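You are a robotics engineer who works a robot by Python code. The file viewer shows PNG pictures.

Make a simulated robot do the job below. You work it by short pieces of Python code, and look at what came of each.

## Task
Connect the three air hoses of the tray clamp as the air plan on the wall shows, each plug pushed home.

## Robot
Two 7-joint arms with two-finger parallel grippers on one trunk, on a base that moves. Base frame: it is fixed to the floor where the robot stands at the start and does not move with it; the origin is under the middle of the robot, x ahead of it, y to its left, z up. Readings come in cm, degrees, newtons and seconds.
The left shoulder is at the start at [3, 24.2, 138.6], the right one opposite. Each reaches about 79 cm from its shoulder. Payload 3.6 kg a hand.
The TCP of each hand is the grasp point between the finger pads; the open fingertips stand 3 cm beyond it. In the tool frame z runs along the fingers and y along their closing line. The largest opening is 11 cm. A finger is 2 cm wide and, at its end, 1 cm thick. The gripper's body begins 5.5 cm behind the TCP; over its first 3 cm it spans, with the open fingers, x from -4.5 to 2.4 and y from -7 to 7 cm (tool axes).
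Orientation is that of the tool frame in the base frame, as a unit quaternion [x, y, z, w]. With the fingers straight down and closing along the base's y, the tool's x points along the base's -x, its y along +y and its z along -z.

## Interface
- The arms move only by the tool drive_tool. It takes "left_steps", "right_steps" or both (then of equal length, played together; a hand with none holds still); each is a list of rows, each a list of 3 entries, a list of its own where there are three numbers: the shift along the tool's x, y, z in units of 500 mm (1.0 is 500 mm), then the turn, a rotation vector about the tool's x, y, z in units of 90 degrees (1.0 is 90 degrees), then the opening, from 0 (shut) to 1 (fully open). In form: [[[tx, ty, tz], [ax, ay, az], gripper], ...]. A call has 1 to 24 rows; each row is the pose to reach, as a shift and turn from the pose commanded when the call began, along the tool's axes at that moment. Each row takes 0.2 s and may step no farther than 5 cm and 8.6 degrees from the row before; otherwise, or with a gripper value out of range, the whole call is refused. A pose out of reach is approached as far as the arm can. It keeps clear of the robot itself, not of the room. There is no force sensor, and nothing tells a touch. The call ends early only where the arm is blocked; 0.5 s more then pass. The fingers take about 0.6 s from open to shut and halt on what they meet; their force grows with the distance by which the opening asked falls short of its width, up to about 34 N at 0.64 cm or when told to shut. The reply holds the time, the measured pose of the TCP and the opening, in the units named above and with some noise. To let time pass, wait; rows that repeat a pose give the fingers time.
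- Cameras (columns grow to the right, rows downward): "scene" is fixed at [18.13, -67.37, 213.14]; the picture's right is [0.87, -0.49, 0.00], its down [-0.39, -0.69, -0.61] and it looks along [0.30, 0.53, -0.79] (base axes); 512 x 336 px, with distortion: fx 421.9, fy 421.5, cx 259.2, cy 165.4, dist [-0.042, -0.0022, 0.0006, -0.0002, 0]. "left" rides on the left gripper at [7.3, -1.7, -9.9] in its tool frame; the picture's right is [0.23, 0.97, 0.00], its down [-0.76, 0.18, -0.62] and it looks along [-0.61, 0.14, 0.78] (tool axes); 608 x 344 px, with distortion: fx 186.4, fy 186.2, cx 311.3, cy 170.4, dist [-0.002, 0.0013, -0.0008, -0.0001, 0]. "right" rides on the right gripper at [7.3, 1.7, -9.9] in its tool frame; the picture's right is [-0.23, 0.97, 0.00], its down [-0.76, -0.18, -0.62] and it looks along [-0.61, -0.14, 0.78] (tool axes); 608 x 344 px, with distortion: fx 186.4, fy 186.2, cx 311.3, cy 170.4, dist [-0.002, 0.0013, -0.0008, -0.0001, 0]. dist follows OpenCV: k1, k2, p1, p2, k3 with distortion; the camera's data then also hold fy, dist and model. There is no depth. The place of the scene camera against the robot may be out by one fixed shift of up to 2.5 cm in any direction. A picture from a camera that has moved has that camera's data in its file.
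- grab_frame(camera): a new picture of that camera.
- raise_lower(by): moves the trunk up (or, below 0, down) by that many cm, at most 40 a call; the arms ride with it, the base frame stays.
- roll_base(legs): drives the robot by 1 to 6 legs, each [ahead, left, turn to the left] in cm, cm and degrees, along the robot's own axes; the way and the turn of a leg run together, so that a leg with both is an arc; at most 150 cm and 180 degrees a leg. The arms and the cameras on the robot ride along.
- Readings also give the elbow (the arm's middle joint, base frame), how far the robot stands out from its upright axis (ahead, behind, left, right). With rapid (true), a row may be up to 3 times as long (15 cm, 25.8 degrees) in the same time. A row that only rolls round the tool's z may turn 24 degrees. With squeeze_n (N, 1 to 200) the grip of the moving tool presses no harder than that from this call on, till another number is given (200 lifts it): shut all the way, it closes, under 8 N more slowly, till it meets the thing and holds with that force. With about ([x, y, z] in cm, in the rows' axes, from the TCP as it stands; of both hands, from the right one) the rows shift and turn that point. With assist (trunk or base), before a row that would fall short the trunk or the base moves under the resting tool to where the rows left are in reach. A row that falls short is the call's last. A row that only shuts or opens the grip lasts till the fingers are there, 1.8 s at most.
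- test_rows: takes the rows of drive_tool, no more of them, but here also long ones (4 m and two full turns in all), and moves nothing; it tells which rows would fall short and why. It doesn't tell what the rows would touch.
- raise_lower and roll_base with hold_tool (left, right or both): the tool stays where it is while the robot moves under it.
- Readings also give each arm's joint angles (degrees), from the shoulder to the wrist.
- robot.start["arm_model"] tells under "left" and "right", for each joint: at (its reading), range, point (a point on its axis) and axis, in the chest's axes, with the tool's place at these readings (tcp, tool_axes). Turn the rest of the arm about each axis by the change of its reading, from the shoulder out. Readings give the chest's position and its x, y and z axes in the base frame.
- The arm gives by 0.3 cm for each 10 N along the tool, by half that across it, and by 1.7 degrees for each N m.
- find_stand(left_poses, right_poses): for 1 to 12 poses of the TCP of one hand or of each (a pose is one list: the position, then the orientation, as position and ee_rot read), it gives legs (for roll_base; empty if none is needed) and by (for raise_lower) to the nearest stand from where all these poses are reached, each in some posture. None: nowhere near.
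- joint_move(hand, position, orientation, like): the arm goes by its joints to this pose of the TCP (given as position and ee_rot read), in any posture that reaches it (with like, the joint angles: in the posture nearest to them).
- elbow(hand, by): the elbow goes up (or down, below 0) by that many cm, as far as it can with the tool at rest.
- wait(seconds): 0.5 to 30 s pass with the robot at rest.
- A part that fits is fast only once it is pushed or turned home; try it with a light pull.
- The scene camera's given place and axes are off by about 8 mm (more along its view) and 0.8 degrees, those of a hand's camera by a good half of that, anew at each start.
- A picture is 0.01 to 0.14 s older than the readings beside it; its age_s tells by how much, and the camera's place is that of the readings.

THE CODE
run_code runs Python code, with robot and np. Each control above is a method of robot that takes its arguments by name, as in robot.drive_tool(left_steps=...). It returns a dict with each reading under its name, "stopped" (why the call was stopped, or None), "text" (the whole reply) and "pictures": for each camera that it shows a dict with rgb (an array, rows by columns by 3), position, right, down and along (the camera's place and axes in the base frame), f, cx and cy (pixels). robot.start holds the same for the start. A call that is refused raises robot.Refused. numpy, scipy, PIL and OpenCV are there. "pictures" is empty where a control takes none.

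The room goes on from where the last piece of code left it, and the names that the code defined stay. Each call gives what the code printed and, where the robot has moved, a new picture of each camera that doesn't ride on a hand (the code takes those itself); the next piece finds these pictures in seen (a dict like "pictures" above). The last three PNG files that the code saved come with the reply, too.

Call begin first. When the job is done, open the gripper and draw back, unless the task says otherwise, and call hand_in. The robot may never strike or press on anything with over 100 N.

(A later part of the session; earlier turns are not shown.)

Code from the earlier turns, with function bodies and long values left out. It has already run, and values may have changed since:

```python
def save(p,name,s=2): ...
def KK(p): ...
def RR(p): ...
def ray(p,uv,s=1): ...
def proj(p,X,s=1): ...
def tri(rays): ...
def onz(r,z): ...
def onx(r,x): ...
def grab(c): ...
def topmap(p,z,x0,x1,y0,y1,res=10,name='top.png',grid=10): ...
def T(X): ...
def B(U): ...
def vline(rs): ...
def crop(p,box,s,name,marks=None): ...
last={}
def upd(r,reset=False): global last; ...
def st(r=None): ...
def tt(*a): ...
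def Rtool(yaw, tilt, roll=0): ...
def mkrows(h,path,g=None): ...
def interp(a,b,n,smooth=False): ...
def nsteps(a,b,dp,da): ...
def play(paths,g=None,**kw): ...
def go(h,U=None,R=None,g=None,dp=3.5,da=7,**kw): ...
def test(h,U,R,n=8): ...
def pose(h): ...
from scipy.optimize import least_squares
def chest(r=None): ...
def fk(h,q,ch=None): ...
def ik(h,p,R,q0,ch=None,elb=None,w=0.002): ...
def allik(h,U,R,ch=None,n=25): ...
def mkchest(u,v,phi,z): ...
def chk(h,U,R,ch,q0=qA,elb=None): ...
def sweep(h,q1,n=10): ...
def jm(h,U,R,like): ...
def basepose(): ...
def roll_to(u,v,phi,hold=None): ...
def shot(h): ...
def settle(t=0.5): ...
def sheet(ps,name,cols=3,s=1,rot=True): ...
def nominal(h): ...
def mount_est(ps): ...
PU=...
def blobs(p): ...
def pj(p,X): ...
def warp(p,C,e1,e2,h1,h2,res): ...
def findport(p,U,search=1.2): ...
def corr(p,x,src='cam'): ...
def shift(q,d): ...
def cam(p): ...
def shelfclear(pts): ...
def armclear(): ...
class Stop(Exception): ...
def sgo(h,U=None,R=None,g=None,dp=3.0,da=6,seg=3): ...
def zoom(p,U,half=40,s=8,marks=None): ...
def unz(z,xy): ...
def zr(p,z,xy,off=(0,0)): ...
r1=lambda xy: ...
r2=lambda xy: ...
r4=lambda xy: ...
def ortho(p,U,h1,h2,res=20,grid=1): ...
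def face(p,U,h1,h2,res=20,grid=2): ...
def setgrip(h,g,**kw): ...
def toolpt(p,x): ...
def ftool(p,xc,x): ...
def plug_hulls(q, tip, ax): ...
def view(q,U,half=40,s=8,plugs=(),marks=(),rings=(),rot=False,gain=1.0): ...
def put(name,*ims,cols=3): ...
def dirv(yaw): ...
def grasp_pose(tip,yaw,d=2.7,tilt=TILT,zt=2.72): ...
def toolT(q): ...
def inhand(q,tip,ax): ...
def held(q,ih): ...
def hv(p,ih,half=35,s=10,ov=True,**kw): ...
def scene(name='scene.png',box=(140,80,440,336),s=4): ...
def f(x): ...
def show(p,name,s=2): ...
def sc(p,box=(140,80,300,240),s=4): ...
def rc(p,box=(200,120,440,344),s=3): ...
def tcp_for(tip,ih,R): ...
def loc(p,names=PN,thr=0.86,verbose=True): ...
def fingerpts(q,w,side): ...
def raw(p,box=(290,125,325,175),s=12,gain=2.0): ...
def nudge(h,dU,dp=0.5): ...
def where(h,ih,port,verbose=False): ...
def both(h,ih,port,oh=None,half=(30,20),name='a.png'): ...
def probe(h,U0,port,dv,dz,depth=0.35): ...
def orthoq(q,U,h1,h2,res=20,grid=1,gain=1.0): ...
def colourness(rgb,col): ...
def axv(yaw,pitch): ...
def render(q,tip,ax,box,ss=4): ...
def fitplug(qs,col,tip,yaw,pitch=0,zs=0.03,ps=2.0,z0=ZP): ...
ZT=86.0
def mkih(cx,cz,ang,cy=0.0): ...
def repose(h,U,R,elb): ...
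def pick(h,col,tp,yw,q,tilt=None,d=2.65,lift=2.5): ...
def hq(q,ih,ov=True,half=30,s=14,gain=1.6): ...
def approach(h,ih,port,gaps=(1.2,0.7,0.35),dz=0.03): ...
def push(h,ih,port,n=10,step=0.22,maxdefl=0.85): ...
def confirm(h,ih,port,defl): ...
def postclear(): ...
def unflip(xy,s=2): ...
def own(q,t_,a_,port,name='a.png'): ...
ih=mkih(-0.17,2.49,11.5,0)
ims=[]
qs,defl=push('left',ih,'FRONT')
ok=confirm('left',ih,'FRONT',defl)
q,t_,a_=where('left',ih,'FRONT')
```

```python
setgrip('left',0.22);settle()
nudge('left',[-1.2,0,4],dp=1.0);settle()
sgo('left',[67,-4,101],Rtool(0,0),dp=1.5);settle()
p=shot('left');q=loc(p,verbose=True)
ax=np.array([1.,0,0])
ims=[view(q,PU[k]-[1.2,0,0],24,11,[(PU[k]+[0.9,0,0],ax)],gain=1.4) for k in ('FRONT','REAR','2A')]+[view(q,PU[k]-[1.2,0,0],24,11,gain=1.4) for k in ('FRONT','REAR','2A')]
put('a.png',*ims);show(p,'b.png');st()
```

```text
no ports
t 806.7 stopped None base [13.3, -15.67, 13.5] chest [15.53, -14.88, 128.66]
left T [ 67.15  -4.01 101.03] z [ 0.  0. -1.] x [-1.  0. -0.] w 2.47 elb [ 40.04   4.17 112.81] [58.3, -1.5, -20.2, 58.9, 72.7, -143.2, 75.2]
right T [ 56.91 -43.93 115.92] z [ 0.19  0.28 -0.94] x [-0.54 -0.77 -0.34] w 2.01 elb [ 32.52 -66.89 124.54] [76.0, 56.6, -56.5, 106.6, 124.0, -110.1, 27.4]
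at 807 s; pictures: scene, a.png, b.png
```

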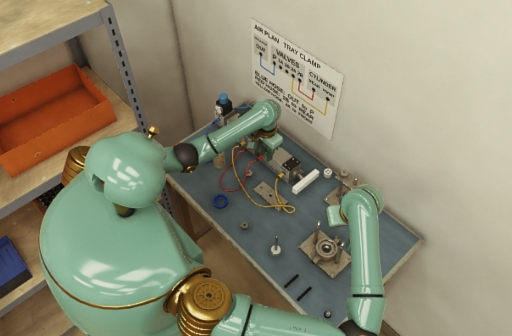

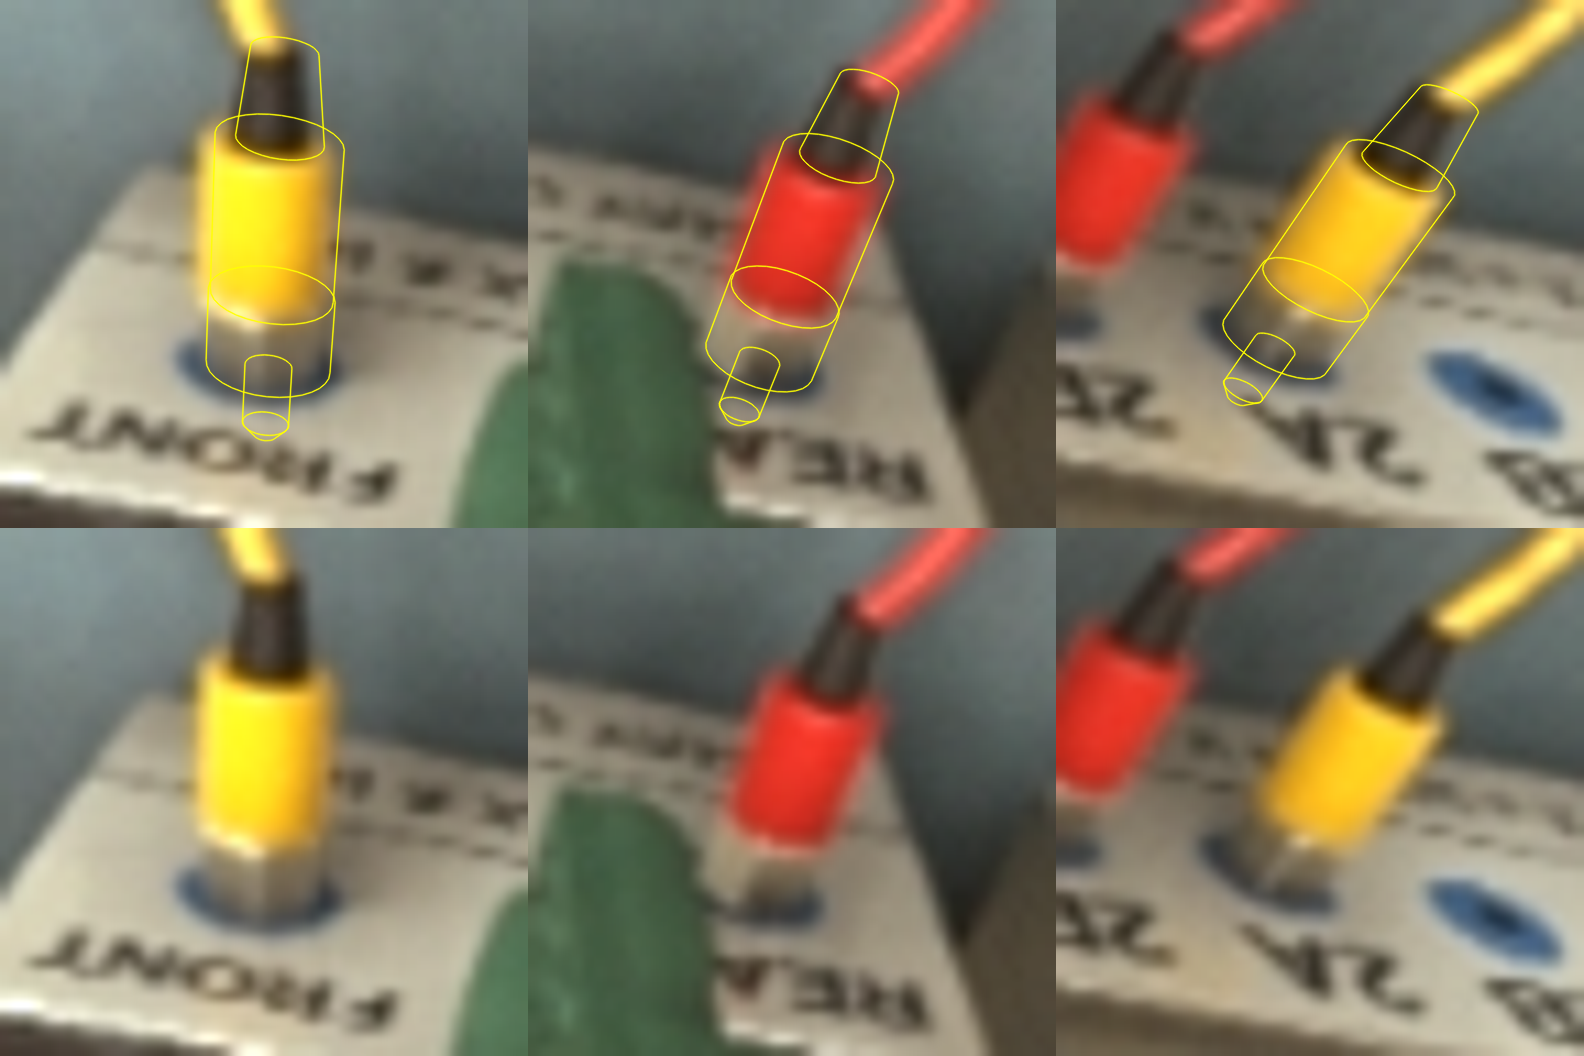

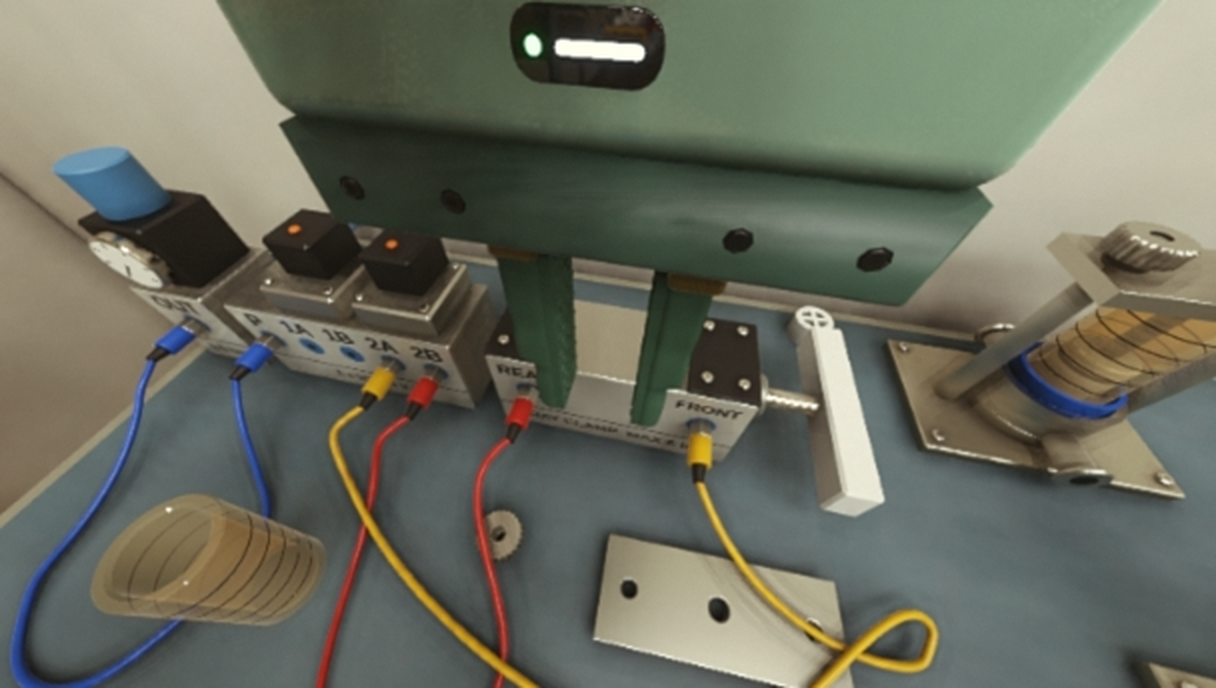

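```python
sgo('left',[56,-4,106],Rtool(0,0),dp=2.0);settle()
p=shot('left');q=loc(p,verbose=True);show(p,'b.png');st()
p2=shot('right');q2=cam(p2)
put('a.png',orthoq(q,[58,-2,ZT+0.3],36,20,res=20,grid=4))
show(p2,'c.png')
```

```text
no ports
t 810.6 stopped None base [13.3, -15.67, 13.5] chest [15.54, -14.88, 128.64]
left T [ 55.91  -3.95 106.03] z [ 0.  0. -1.] x [-1.  0. -0.] w 2.47 elb [ 39.25  18.35 115.73] [64.2, 26.4, -55.4, 98.3, 122.8, -145.8, 116.6]
right T [ 56.91 -43.93 115.93] z [ 0.19  0.28 -0.94] x [-0.54 -0.77 -0.34] w 2.01 elb [ 32.52 -66.89 124.54] [76.0, 56.6, -56.5, 106.6, 124.0, -110.1, 27.4]
at 811 s; pictures: scene, b.png, a.png, c.png
```

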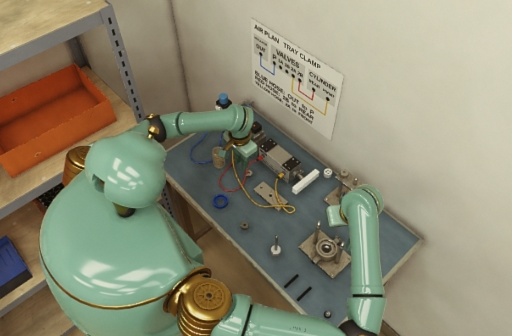

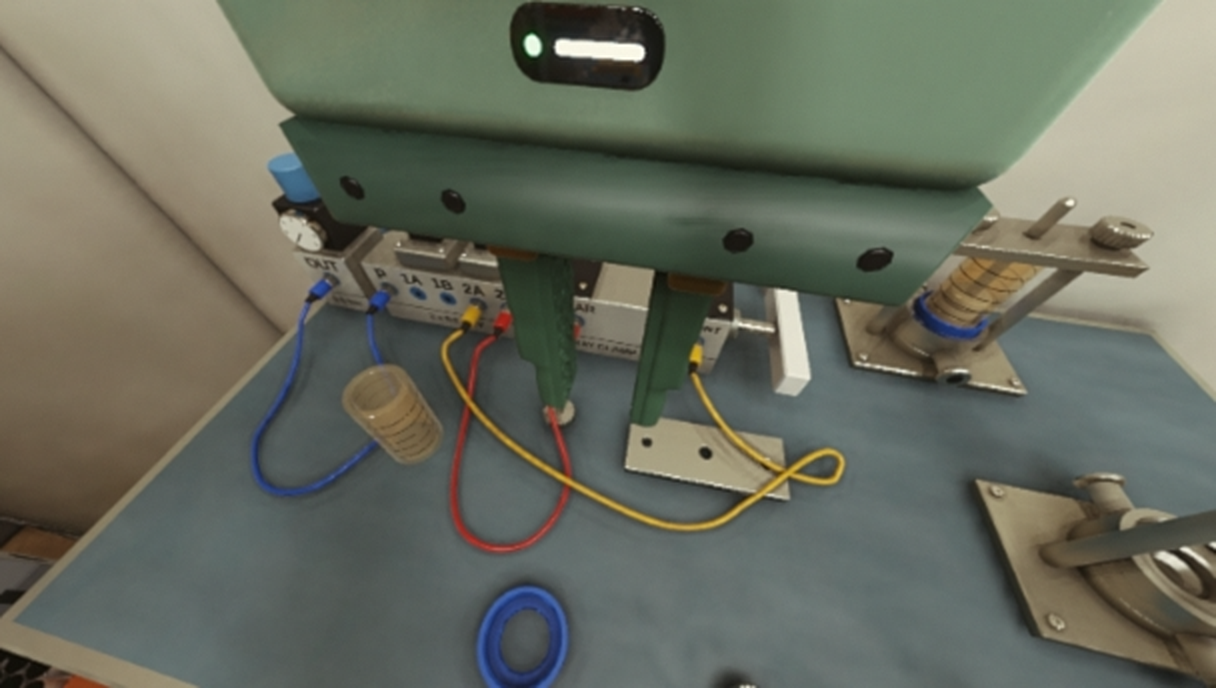

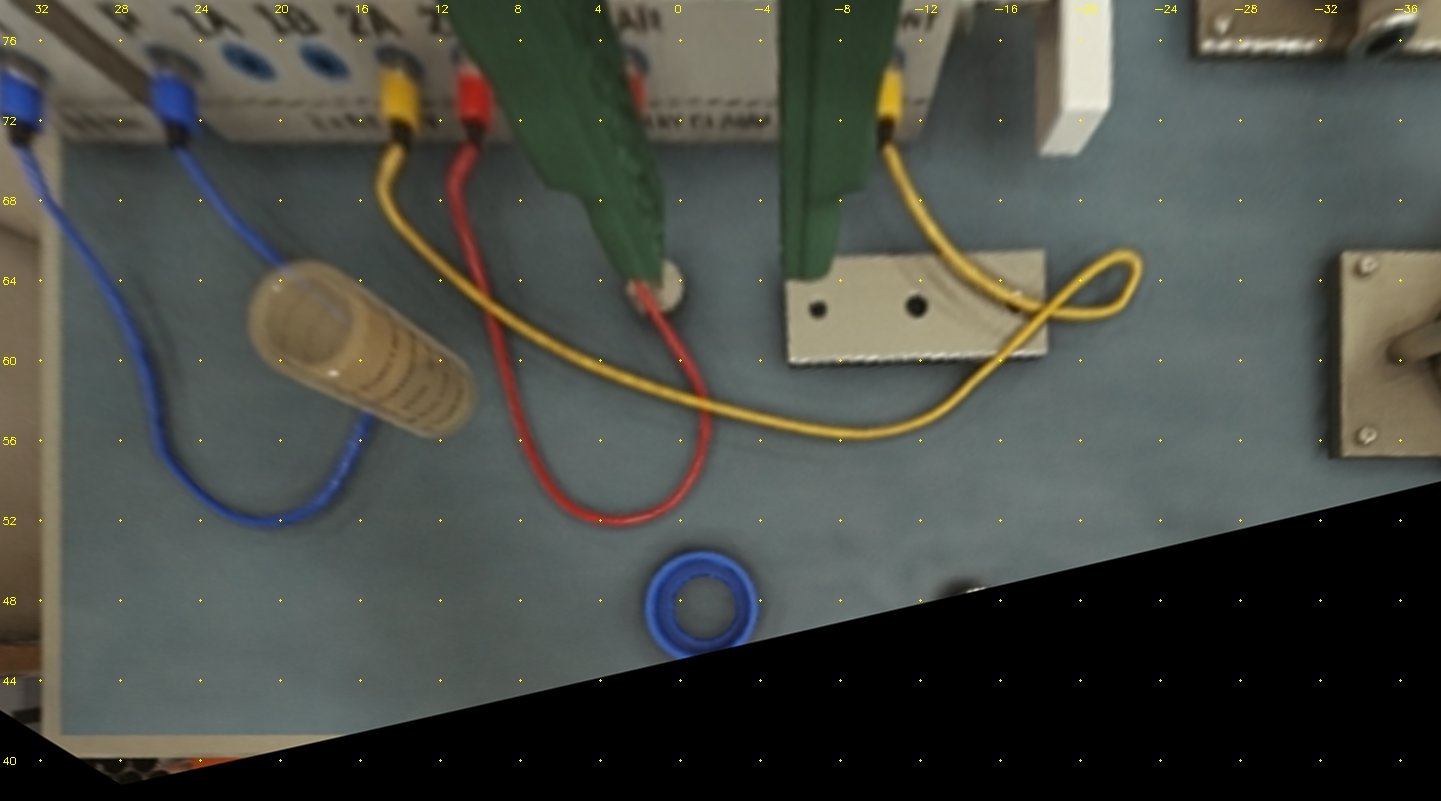

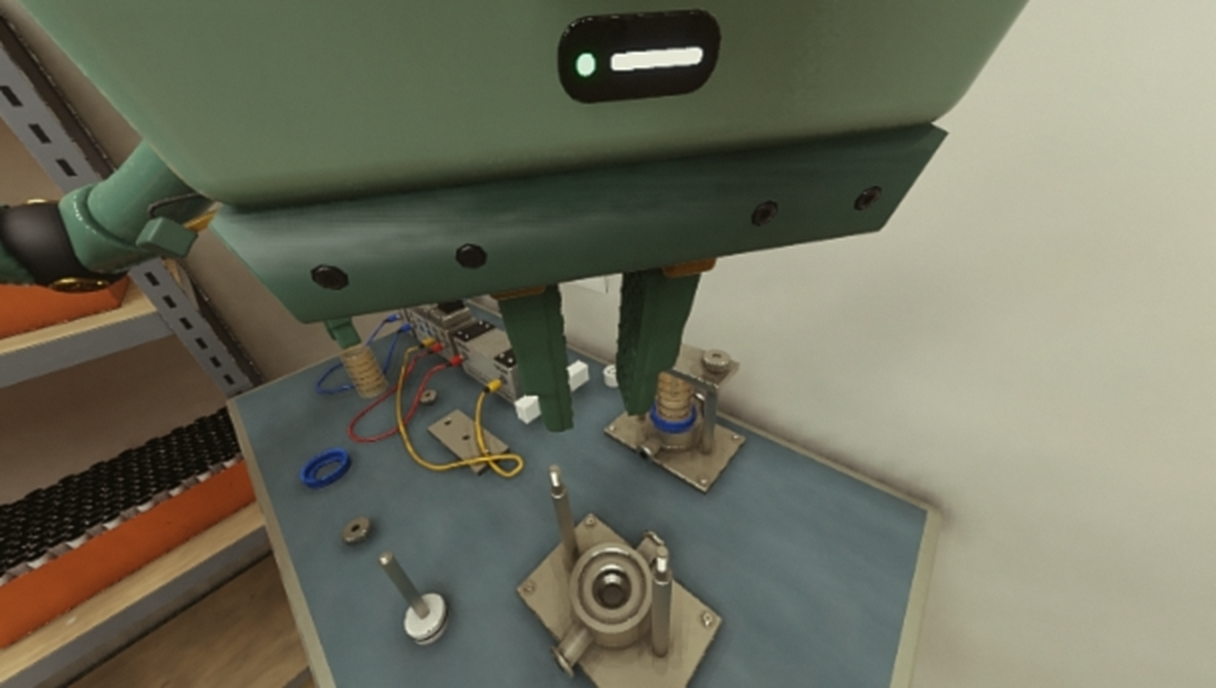

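```python
sgo('left',[60,-14,102],Rtool(-30,5),dp=2.0);settle()
p=shot('left');qa=cam(p);show(p,'b.png');st()
put('a.png',orthoq(qa,[61,-19,ZT+0.3],9,9,res=40,grid=1),orthoq(q2,[61,-19,ZT+0.3],9,9,res=40,grid=1),orthoq(qa,[61,-19,ZT+1.8],9,9,res=40,grid=1),orthoq(q2,[61,-19,ZT+1.8],9,9,res=40,grid=1),cols=2)
```

```text
t 814.5 stopped None base [13.3, -15.67, 13.5] chest [15.5, -14.92, 128.7]
left T [ 60.13 -14.06 102.14] z [ 0.07 -0.04 -1.  ] x [-0.86  0.5  -0.08] w 2.47 elb [ 40.19   7.77 112.84] [60.4, 7.0, -52.4, 80.2, 96.8, -135.1, 73.2]
right T [ 56.9  -43.94 115.93] z [ 0.19  0.28 -0.94] x [-0.54 -0.77 -0.34] w 2.01 elb [ 32.52 -66.89 124.54] [76.1, 56.6, -56.5, 106.6, 124.0, -110.1, 27.5]
at 814 s; pictures: scene, b.png, a.png
```

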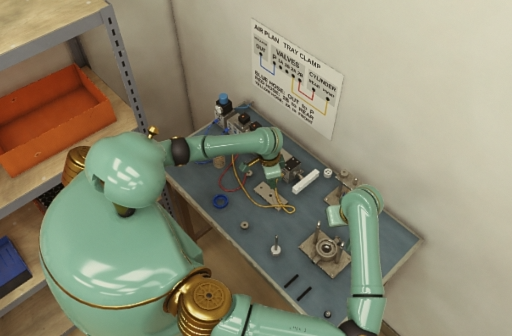

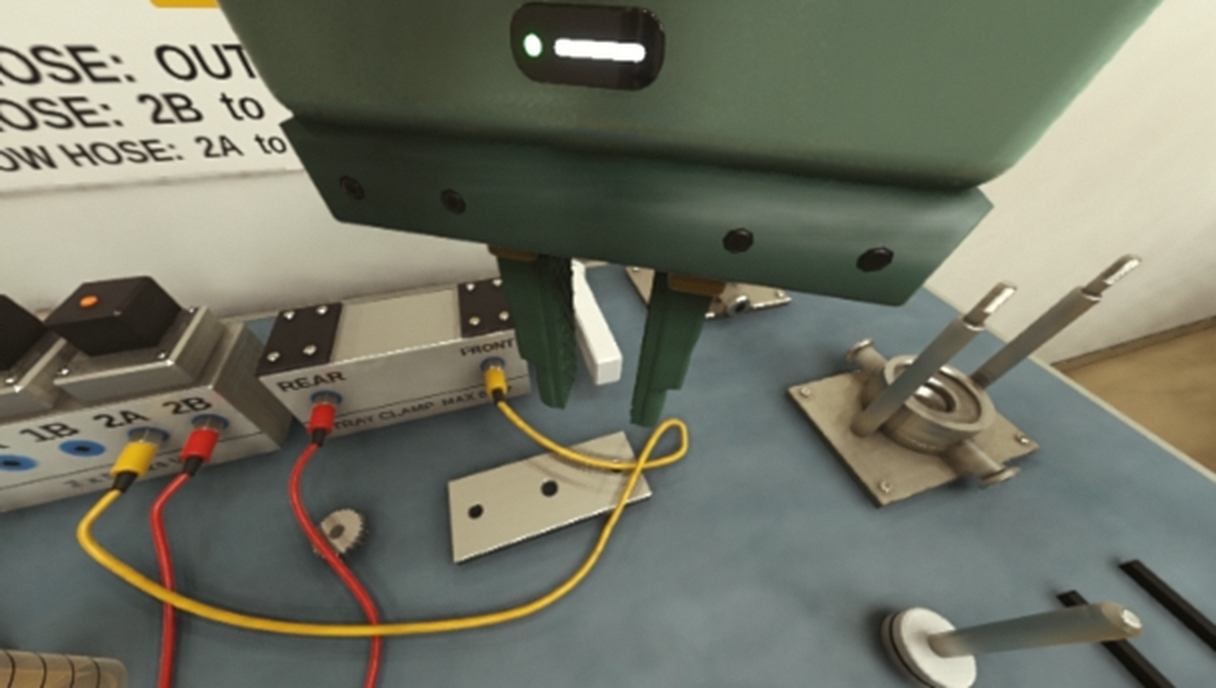

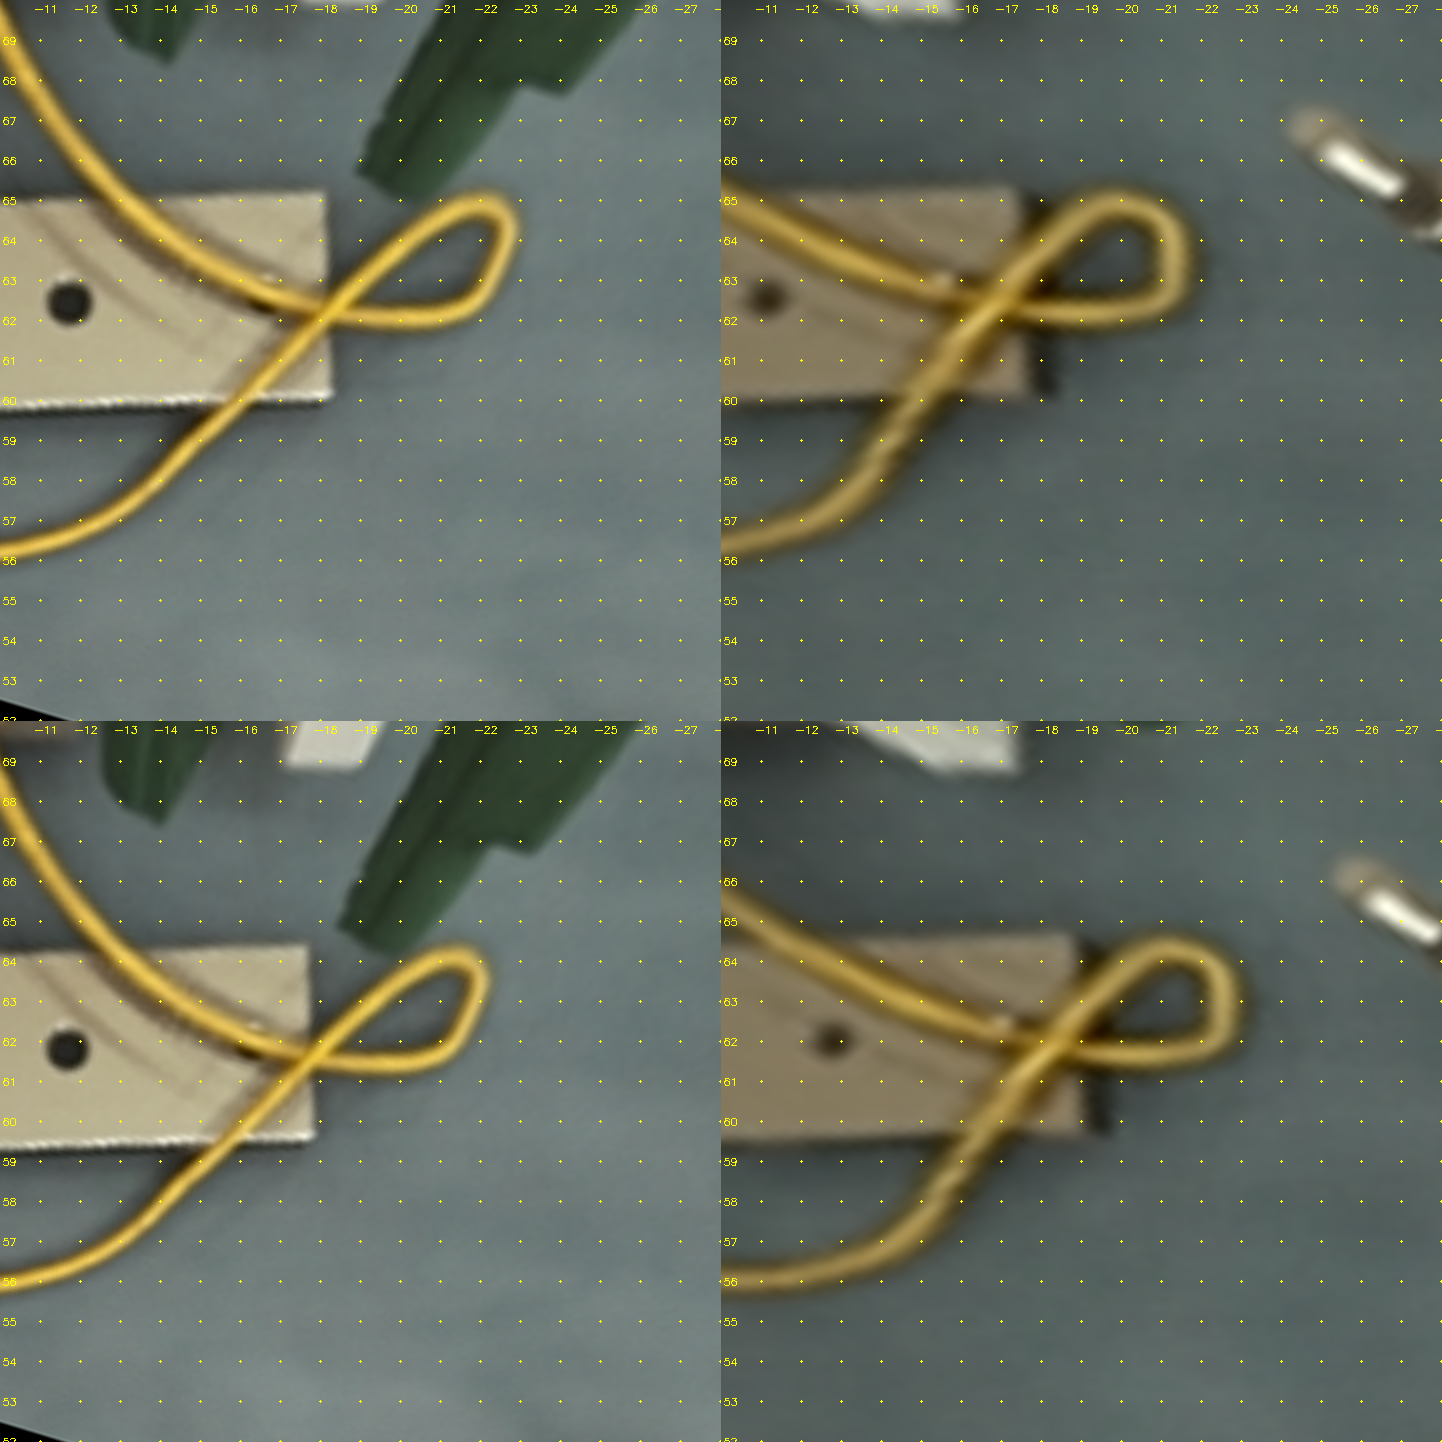

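```python
Rp=Rtool(-48,5)
Pp=np.array([63.3,-20.0,87.8])
Up=Pp-2.6*T(Rp[:,2])
sgo('left',Up+[0,0,2.5],Rp,g=0.12,dp=1.5);settle()
p=shot('left');qb=cam(p);show(p,'b.png');st()
def tri(obs):
    f=lambda x:np.concatenate([pj(q_,B(x))-np.array(uv) for q_,uv in obs])
    s=least_squares(f,np.array([63,-20,87.5]));return s.x,s.cost
put('a.png',orthoq(qb,[62,-19,ZT+1.8],6,6,res=45,grid=1),orthoq(qa,[62,-19,ZT+1.8],6,6,res=45,grid=1),orthoq(q2,[62,-19,ZT+1.8],6,6,res=45,grid=1))
print(toolT(qb)[0])
```

```text
t 817.9 stopped None base [13.3, -15.67, 13.5] chest [15.5, -14.93, 128.7]
left T [ 63.29 -19.9   92.92] z [ 0.05 -0.06 -1.  ] x [-0.66  0.74 -0.08] w 1.36 elb [ 39.88  -0.09 113.19] [60.3, -7.2, -54.5, 48.7, 73.7, -106.1, 29.0]
right T [ 56.9  -43.94 115.92] z [ 0.19  0.28 -0.94] x [-0.54 -0.77 -0.34] w 2.01 elb [ 32.52 -66.89 124.54] [76.1, 56.6, -56.5, 106.6, 124.0, -110.1, 27.5]
[ 63.18 -19.77  92.9 ]
at 818 s; pictures: scene, b.png, a.png
```

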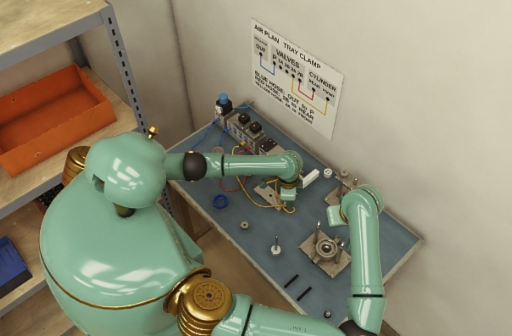

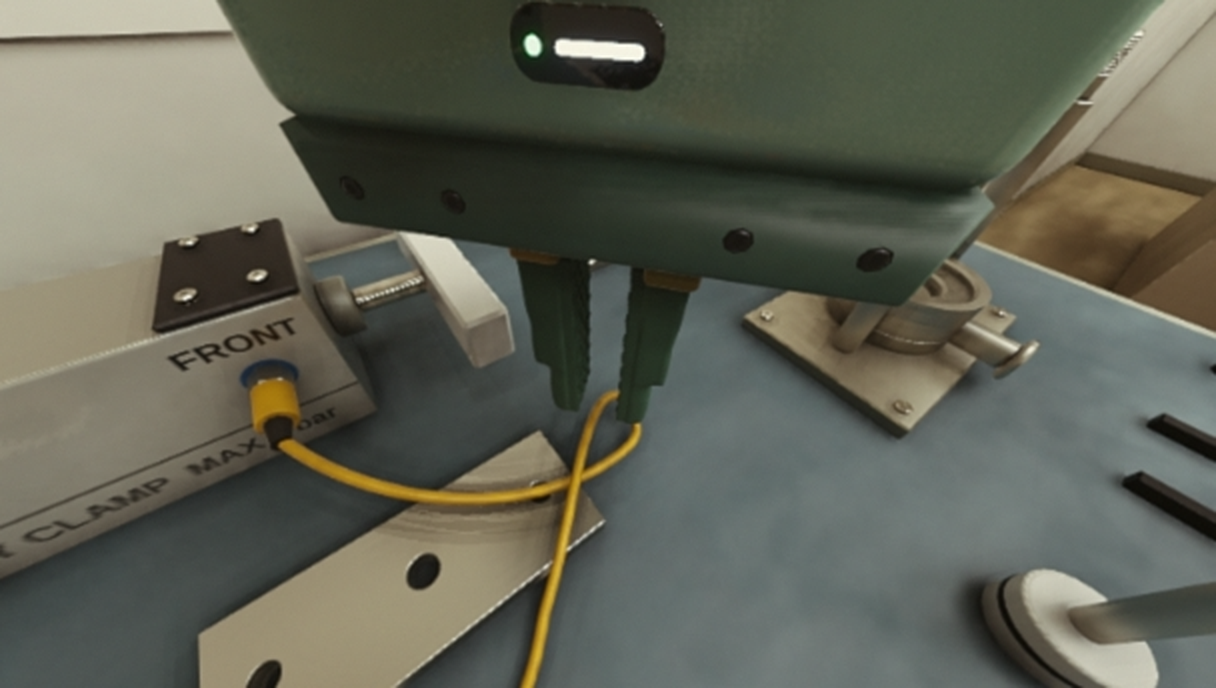

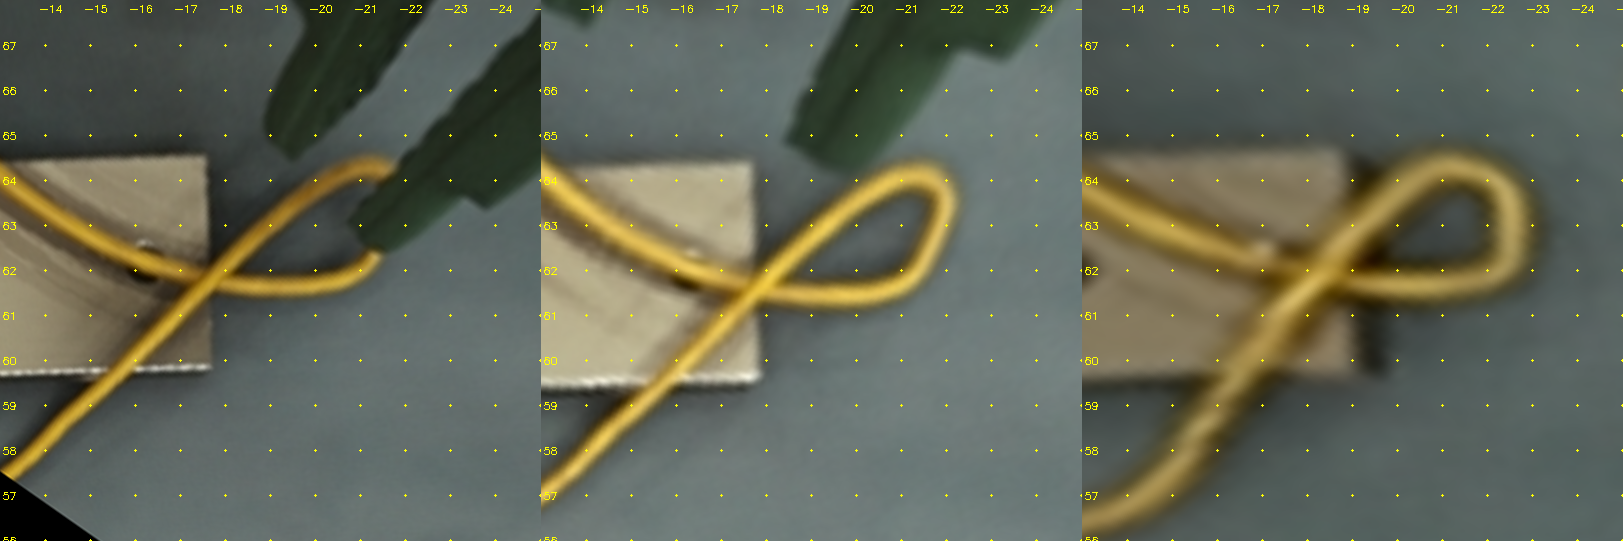

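```python
Pp=np.array([63.5,-19.7,87.7]);Up=Pp-2.6*T(Rp[:,2])
sgo('left',Up+[0,0,1.5],Rp,dp=0.8);sgo('left',Up,Rp,dp=0.5);settle()
p0=shot('left')
w=setgrip('left',0.0,squeeze_n=8);settle();p1=shot('left');print(last['left_grip_width'])
nudge('left',[-0.5,0,2.5],dp=0.6);settle();p2=shot('left');st()
bx=(220,130,400,300)
put('a.png',*[raw(p_,bx,s=3,gain=1.3) for p_ in (p0,p1,p2)])
```

```text
0.36
t 823.1 stopped None base [13.3, -15.67, 13.5] chest [15.5, -14.93, 128.7]
left T [ 62.94 -19.46  92.8 ] z [ 0.06 -0.07 -1.  ] x [-0.66  0.74 -0.09] w 0.36 elb [ 39.75   0.51 112.29] [59.3, -6.2, -54.1, 51.2, 73.5, -106.7, 29.7]
right T [ 56.9  -43.94 115.93] z [ 0.19  0.28 -0.94] x [-0.54 -0.77 -0.34] w 2.01 elb [ 32.52 -66.89 124.54] [76.1, 56.6, -56.5, 106.6, 124.0, -110.1, 27.5]
at 823 s; pictures: scene, a.png
```

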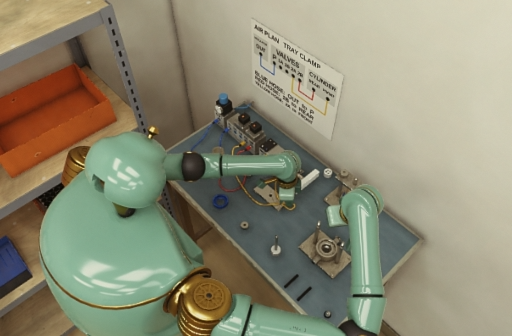

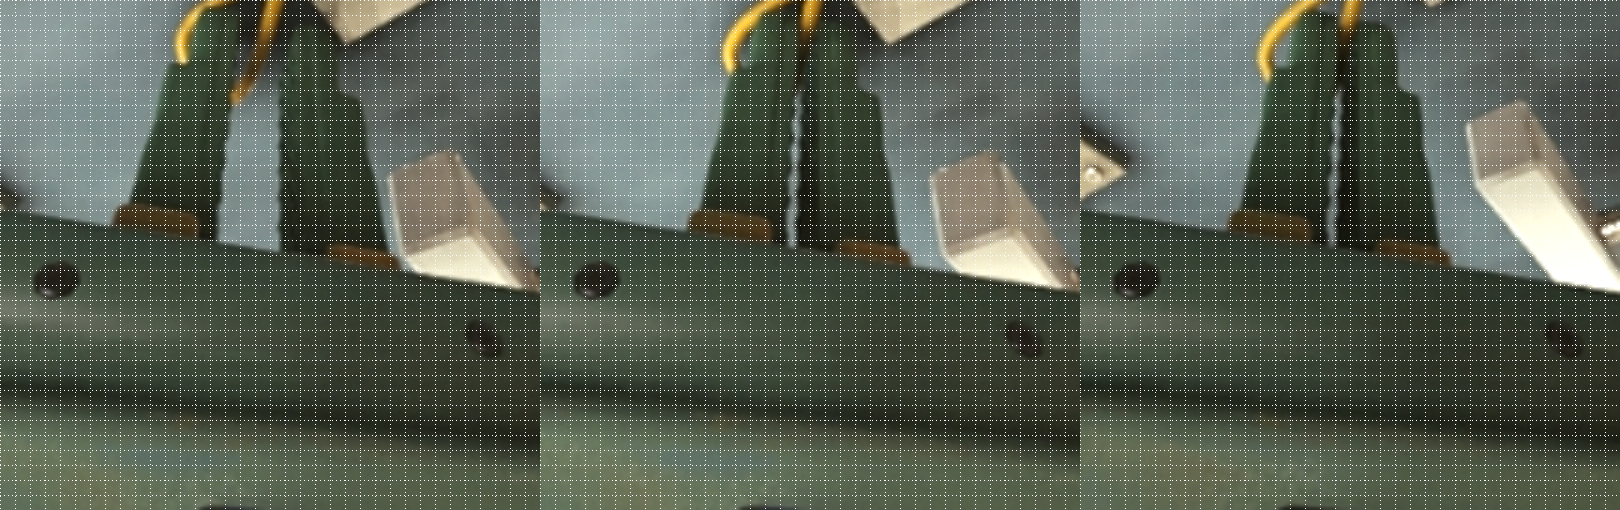

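```python
sgo('left',[59.5,-20.5,94],Rp,dp=0.6)
sgo('left',[55.5,-20,93.5],Rp,dp=0.6);settle(0.8)
p=shot('left');show(p,'b.png');p2=shot('right');show(p2,'c.png');st();scene()
```

```text
t 830.1 stopped None base [13.3, -15.67, 13.5] chest [15.46, -14.9, 128.72]
left T [ 55.61 -19.84  93.56] z [ 0.05 -0.06 -1.  ] x [-0.66  0.74 -0.08] w 0.35 elb [ 36.91   3.82 108.35] [50.4, 0.6, -56.4, 77.2, 80.0, -122.0, 50.0]
right T [ 57.01 -43.97 115.91] z [ 0.19  0.28 -0.94] x [-0.54 -0.77 -0.34] w 2.01 elb [ 32.52 -66.89 124.54] [76.1, 56.6, -56.5, 106.6, 124.0, -110.1, 27.5]
at 830 s; pictures: scene, b.png, c.png, scene.png
```

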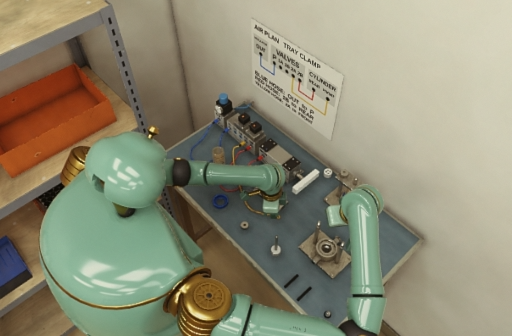

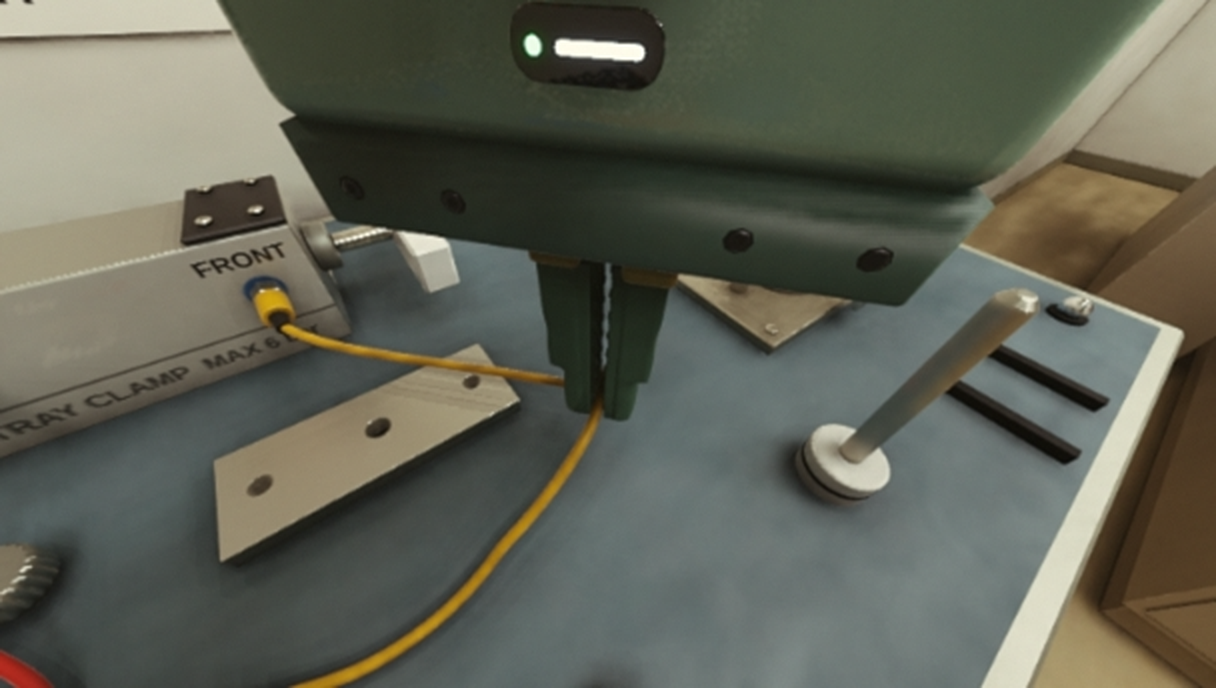

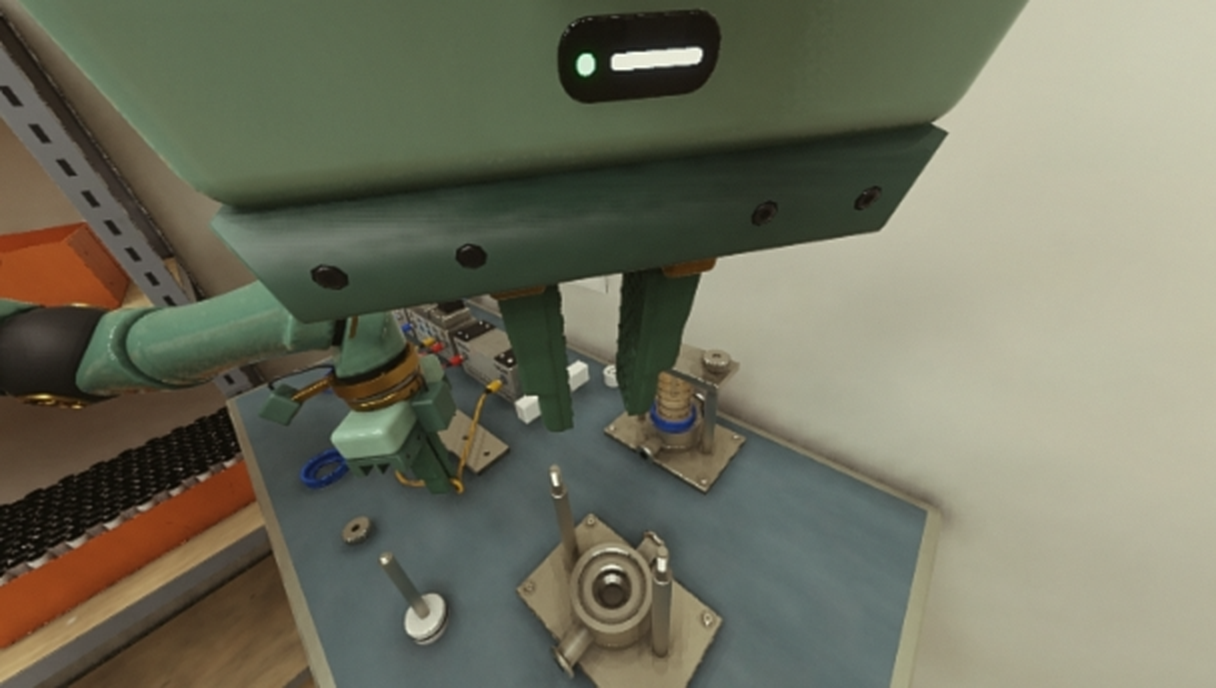

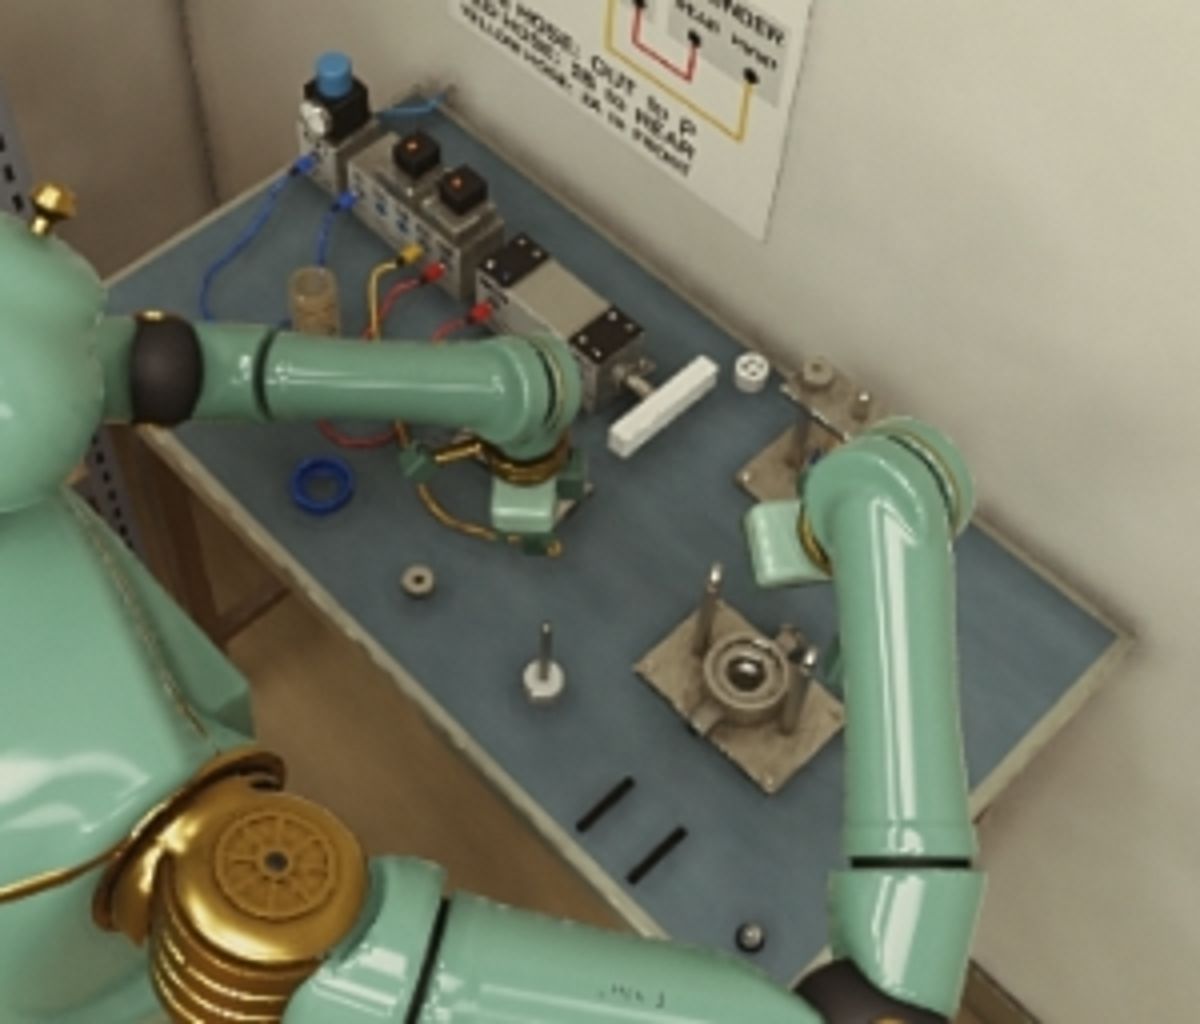

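```python
Rq=Rtool(-15,5)
sgo('left',[52.5,-16.5,93],Rq,dp=0.6,da=3)
sgo('left',[52.5,-16.5,90.5],Rq,dp=0.6);settle(0.5)
setgrip('left',0.2,squeeze_n=200);settle(1.0)
p=shot('left');show(p,'b.png')
sgo('left',[52.5,-15.5,96],Rq,dp=1.0)
sgo('left',[56,-8,106],Rtool(-10,3),dp=2.0);settle()
p=shot('left');show(p,'c.png');st();scene()
```

```text
t 843.6 stopped None base [13.3, -15.67, 13.5] chest [15.45, -14.9, 128.74]
left T [ 56.02  -8.13 106.11] z [ 0.05 -0.01 -1.  ] x [-0.98  0.17 -0.05] w 2.13 elb [ 40.74  15.74 116.28] [67.3, 22.3, -60.6, 97.5, 116.9, -139.0, 106.8]
right T [ 57.01 -43.97 115.91] z [ 0.19  0.28 -0.94] x [-0.54 -0.77 -0.34] w 2.01 elb [ 32.52 -66.89 124.54] [76.0, 56.6, -56.5, 106.6, 124.0, -110.1, 27.4]
at 844 s; pictures: scene, b.png, c.png, scene.png
```

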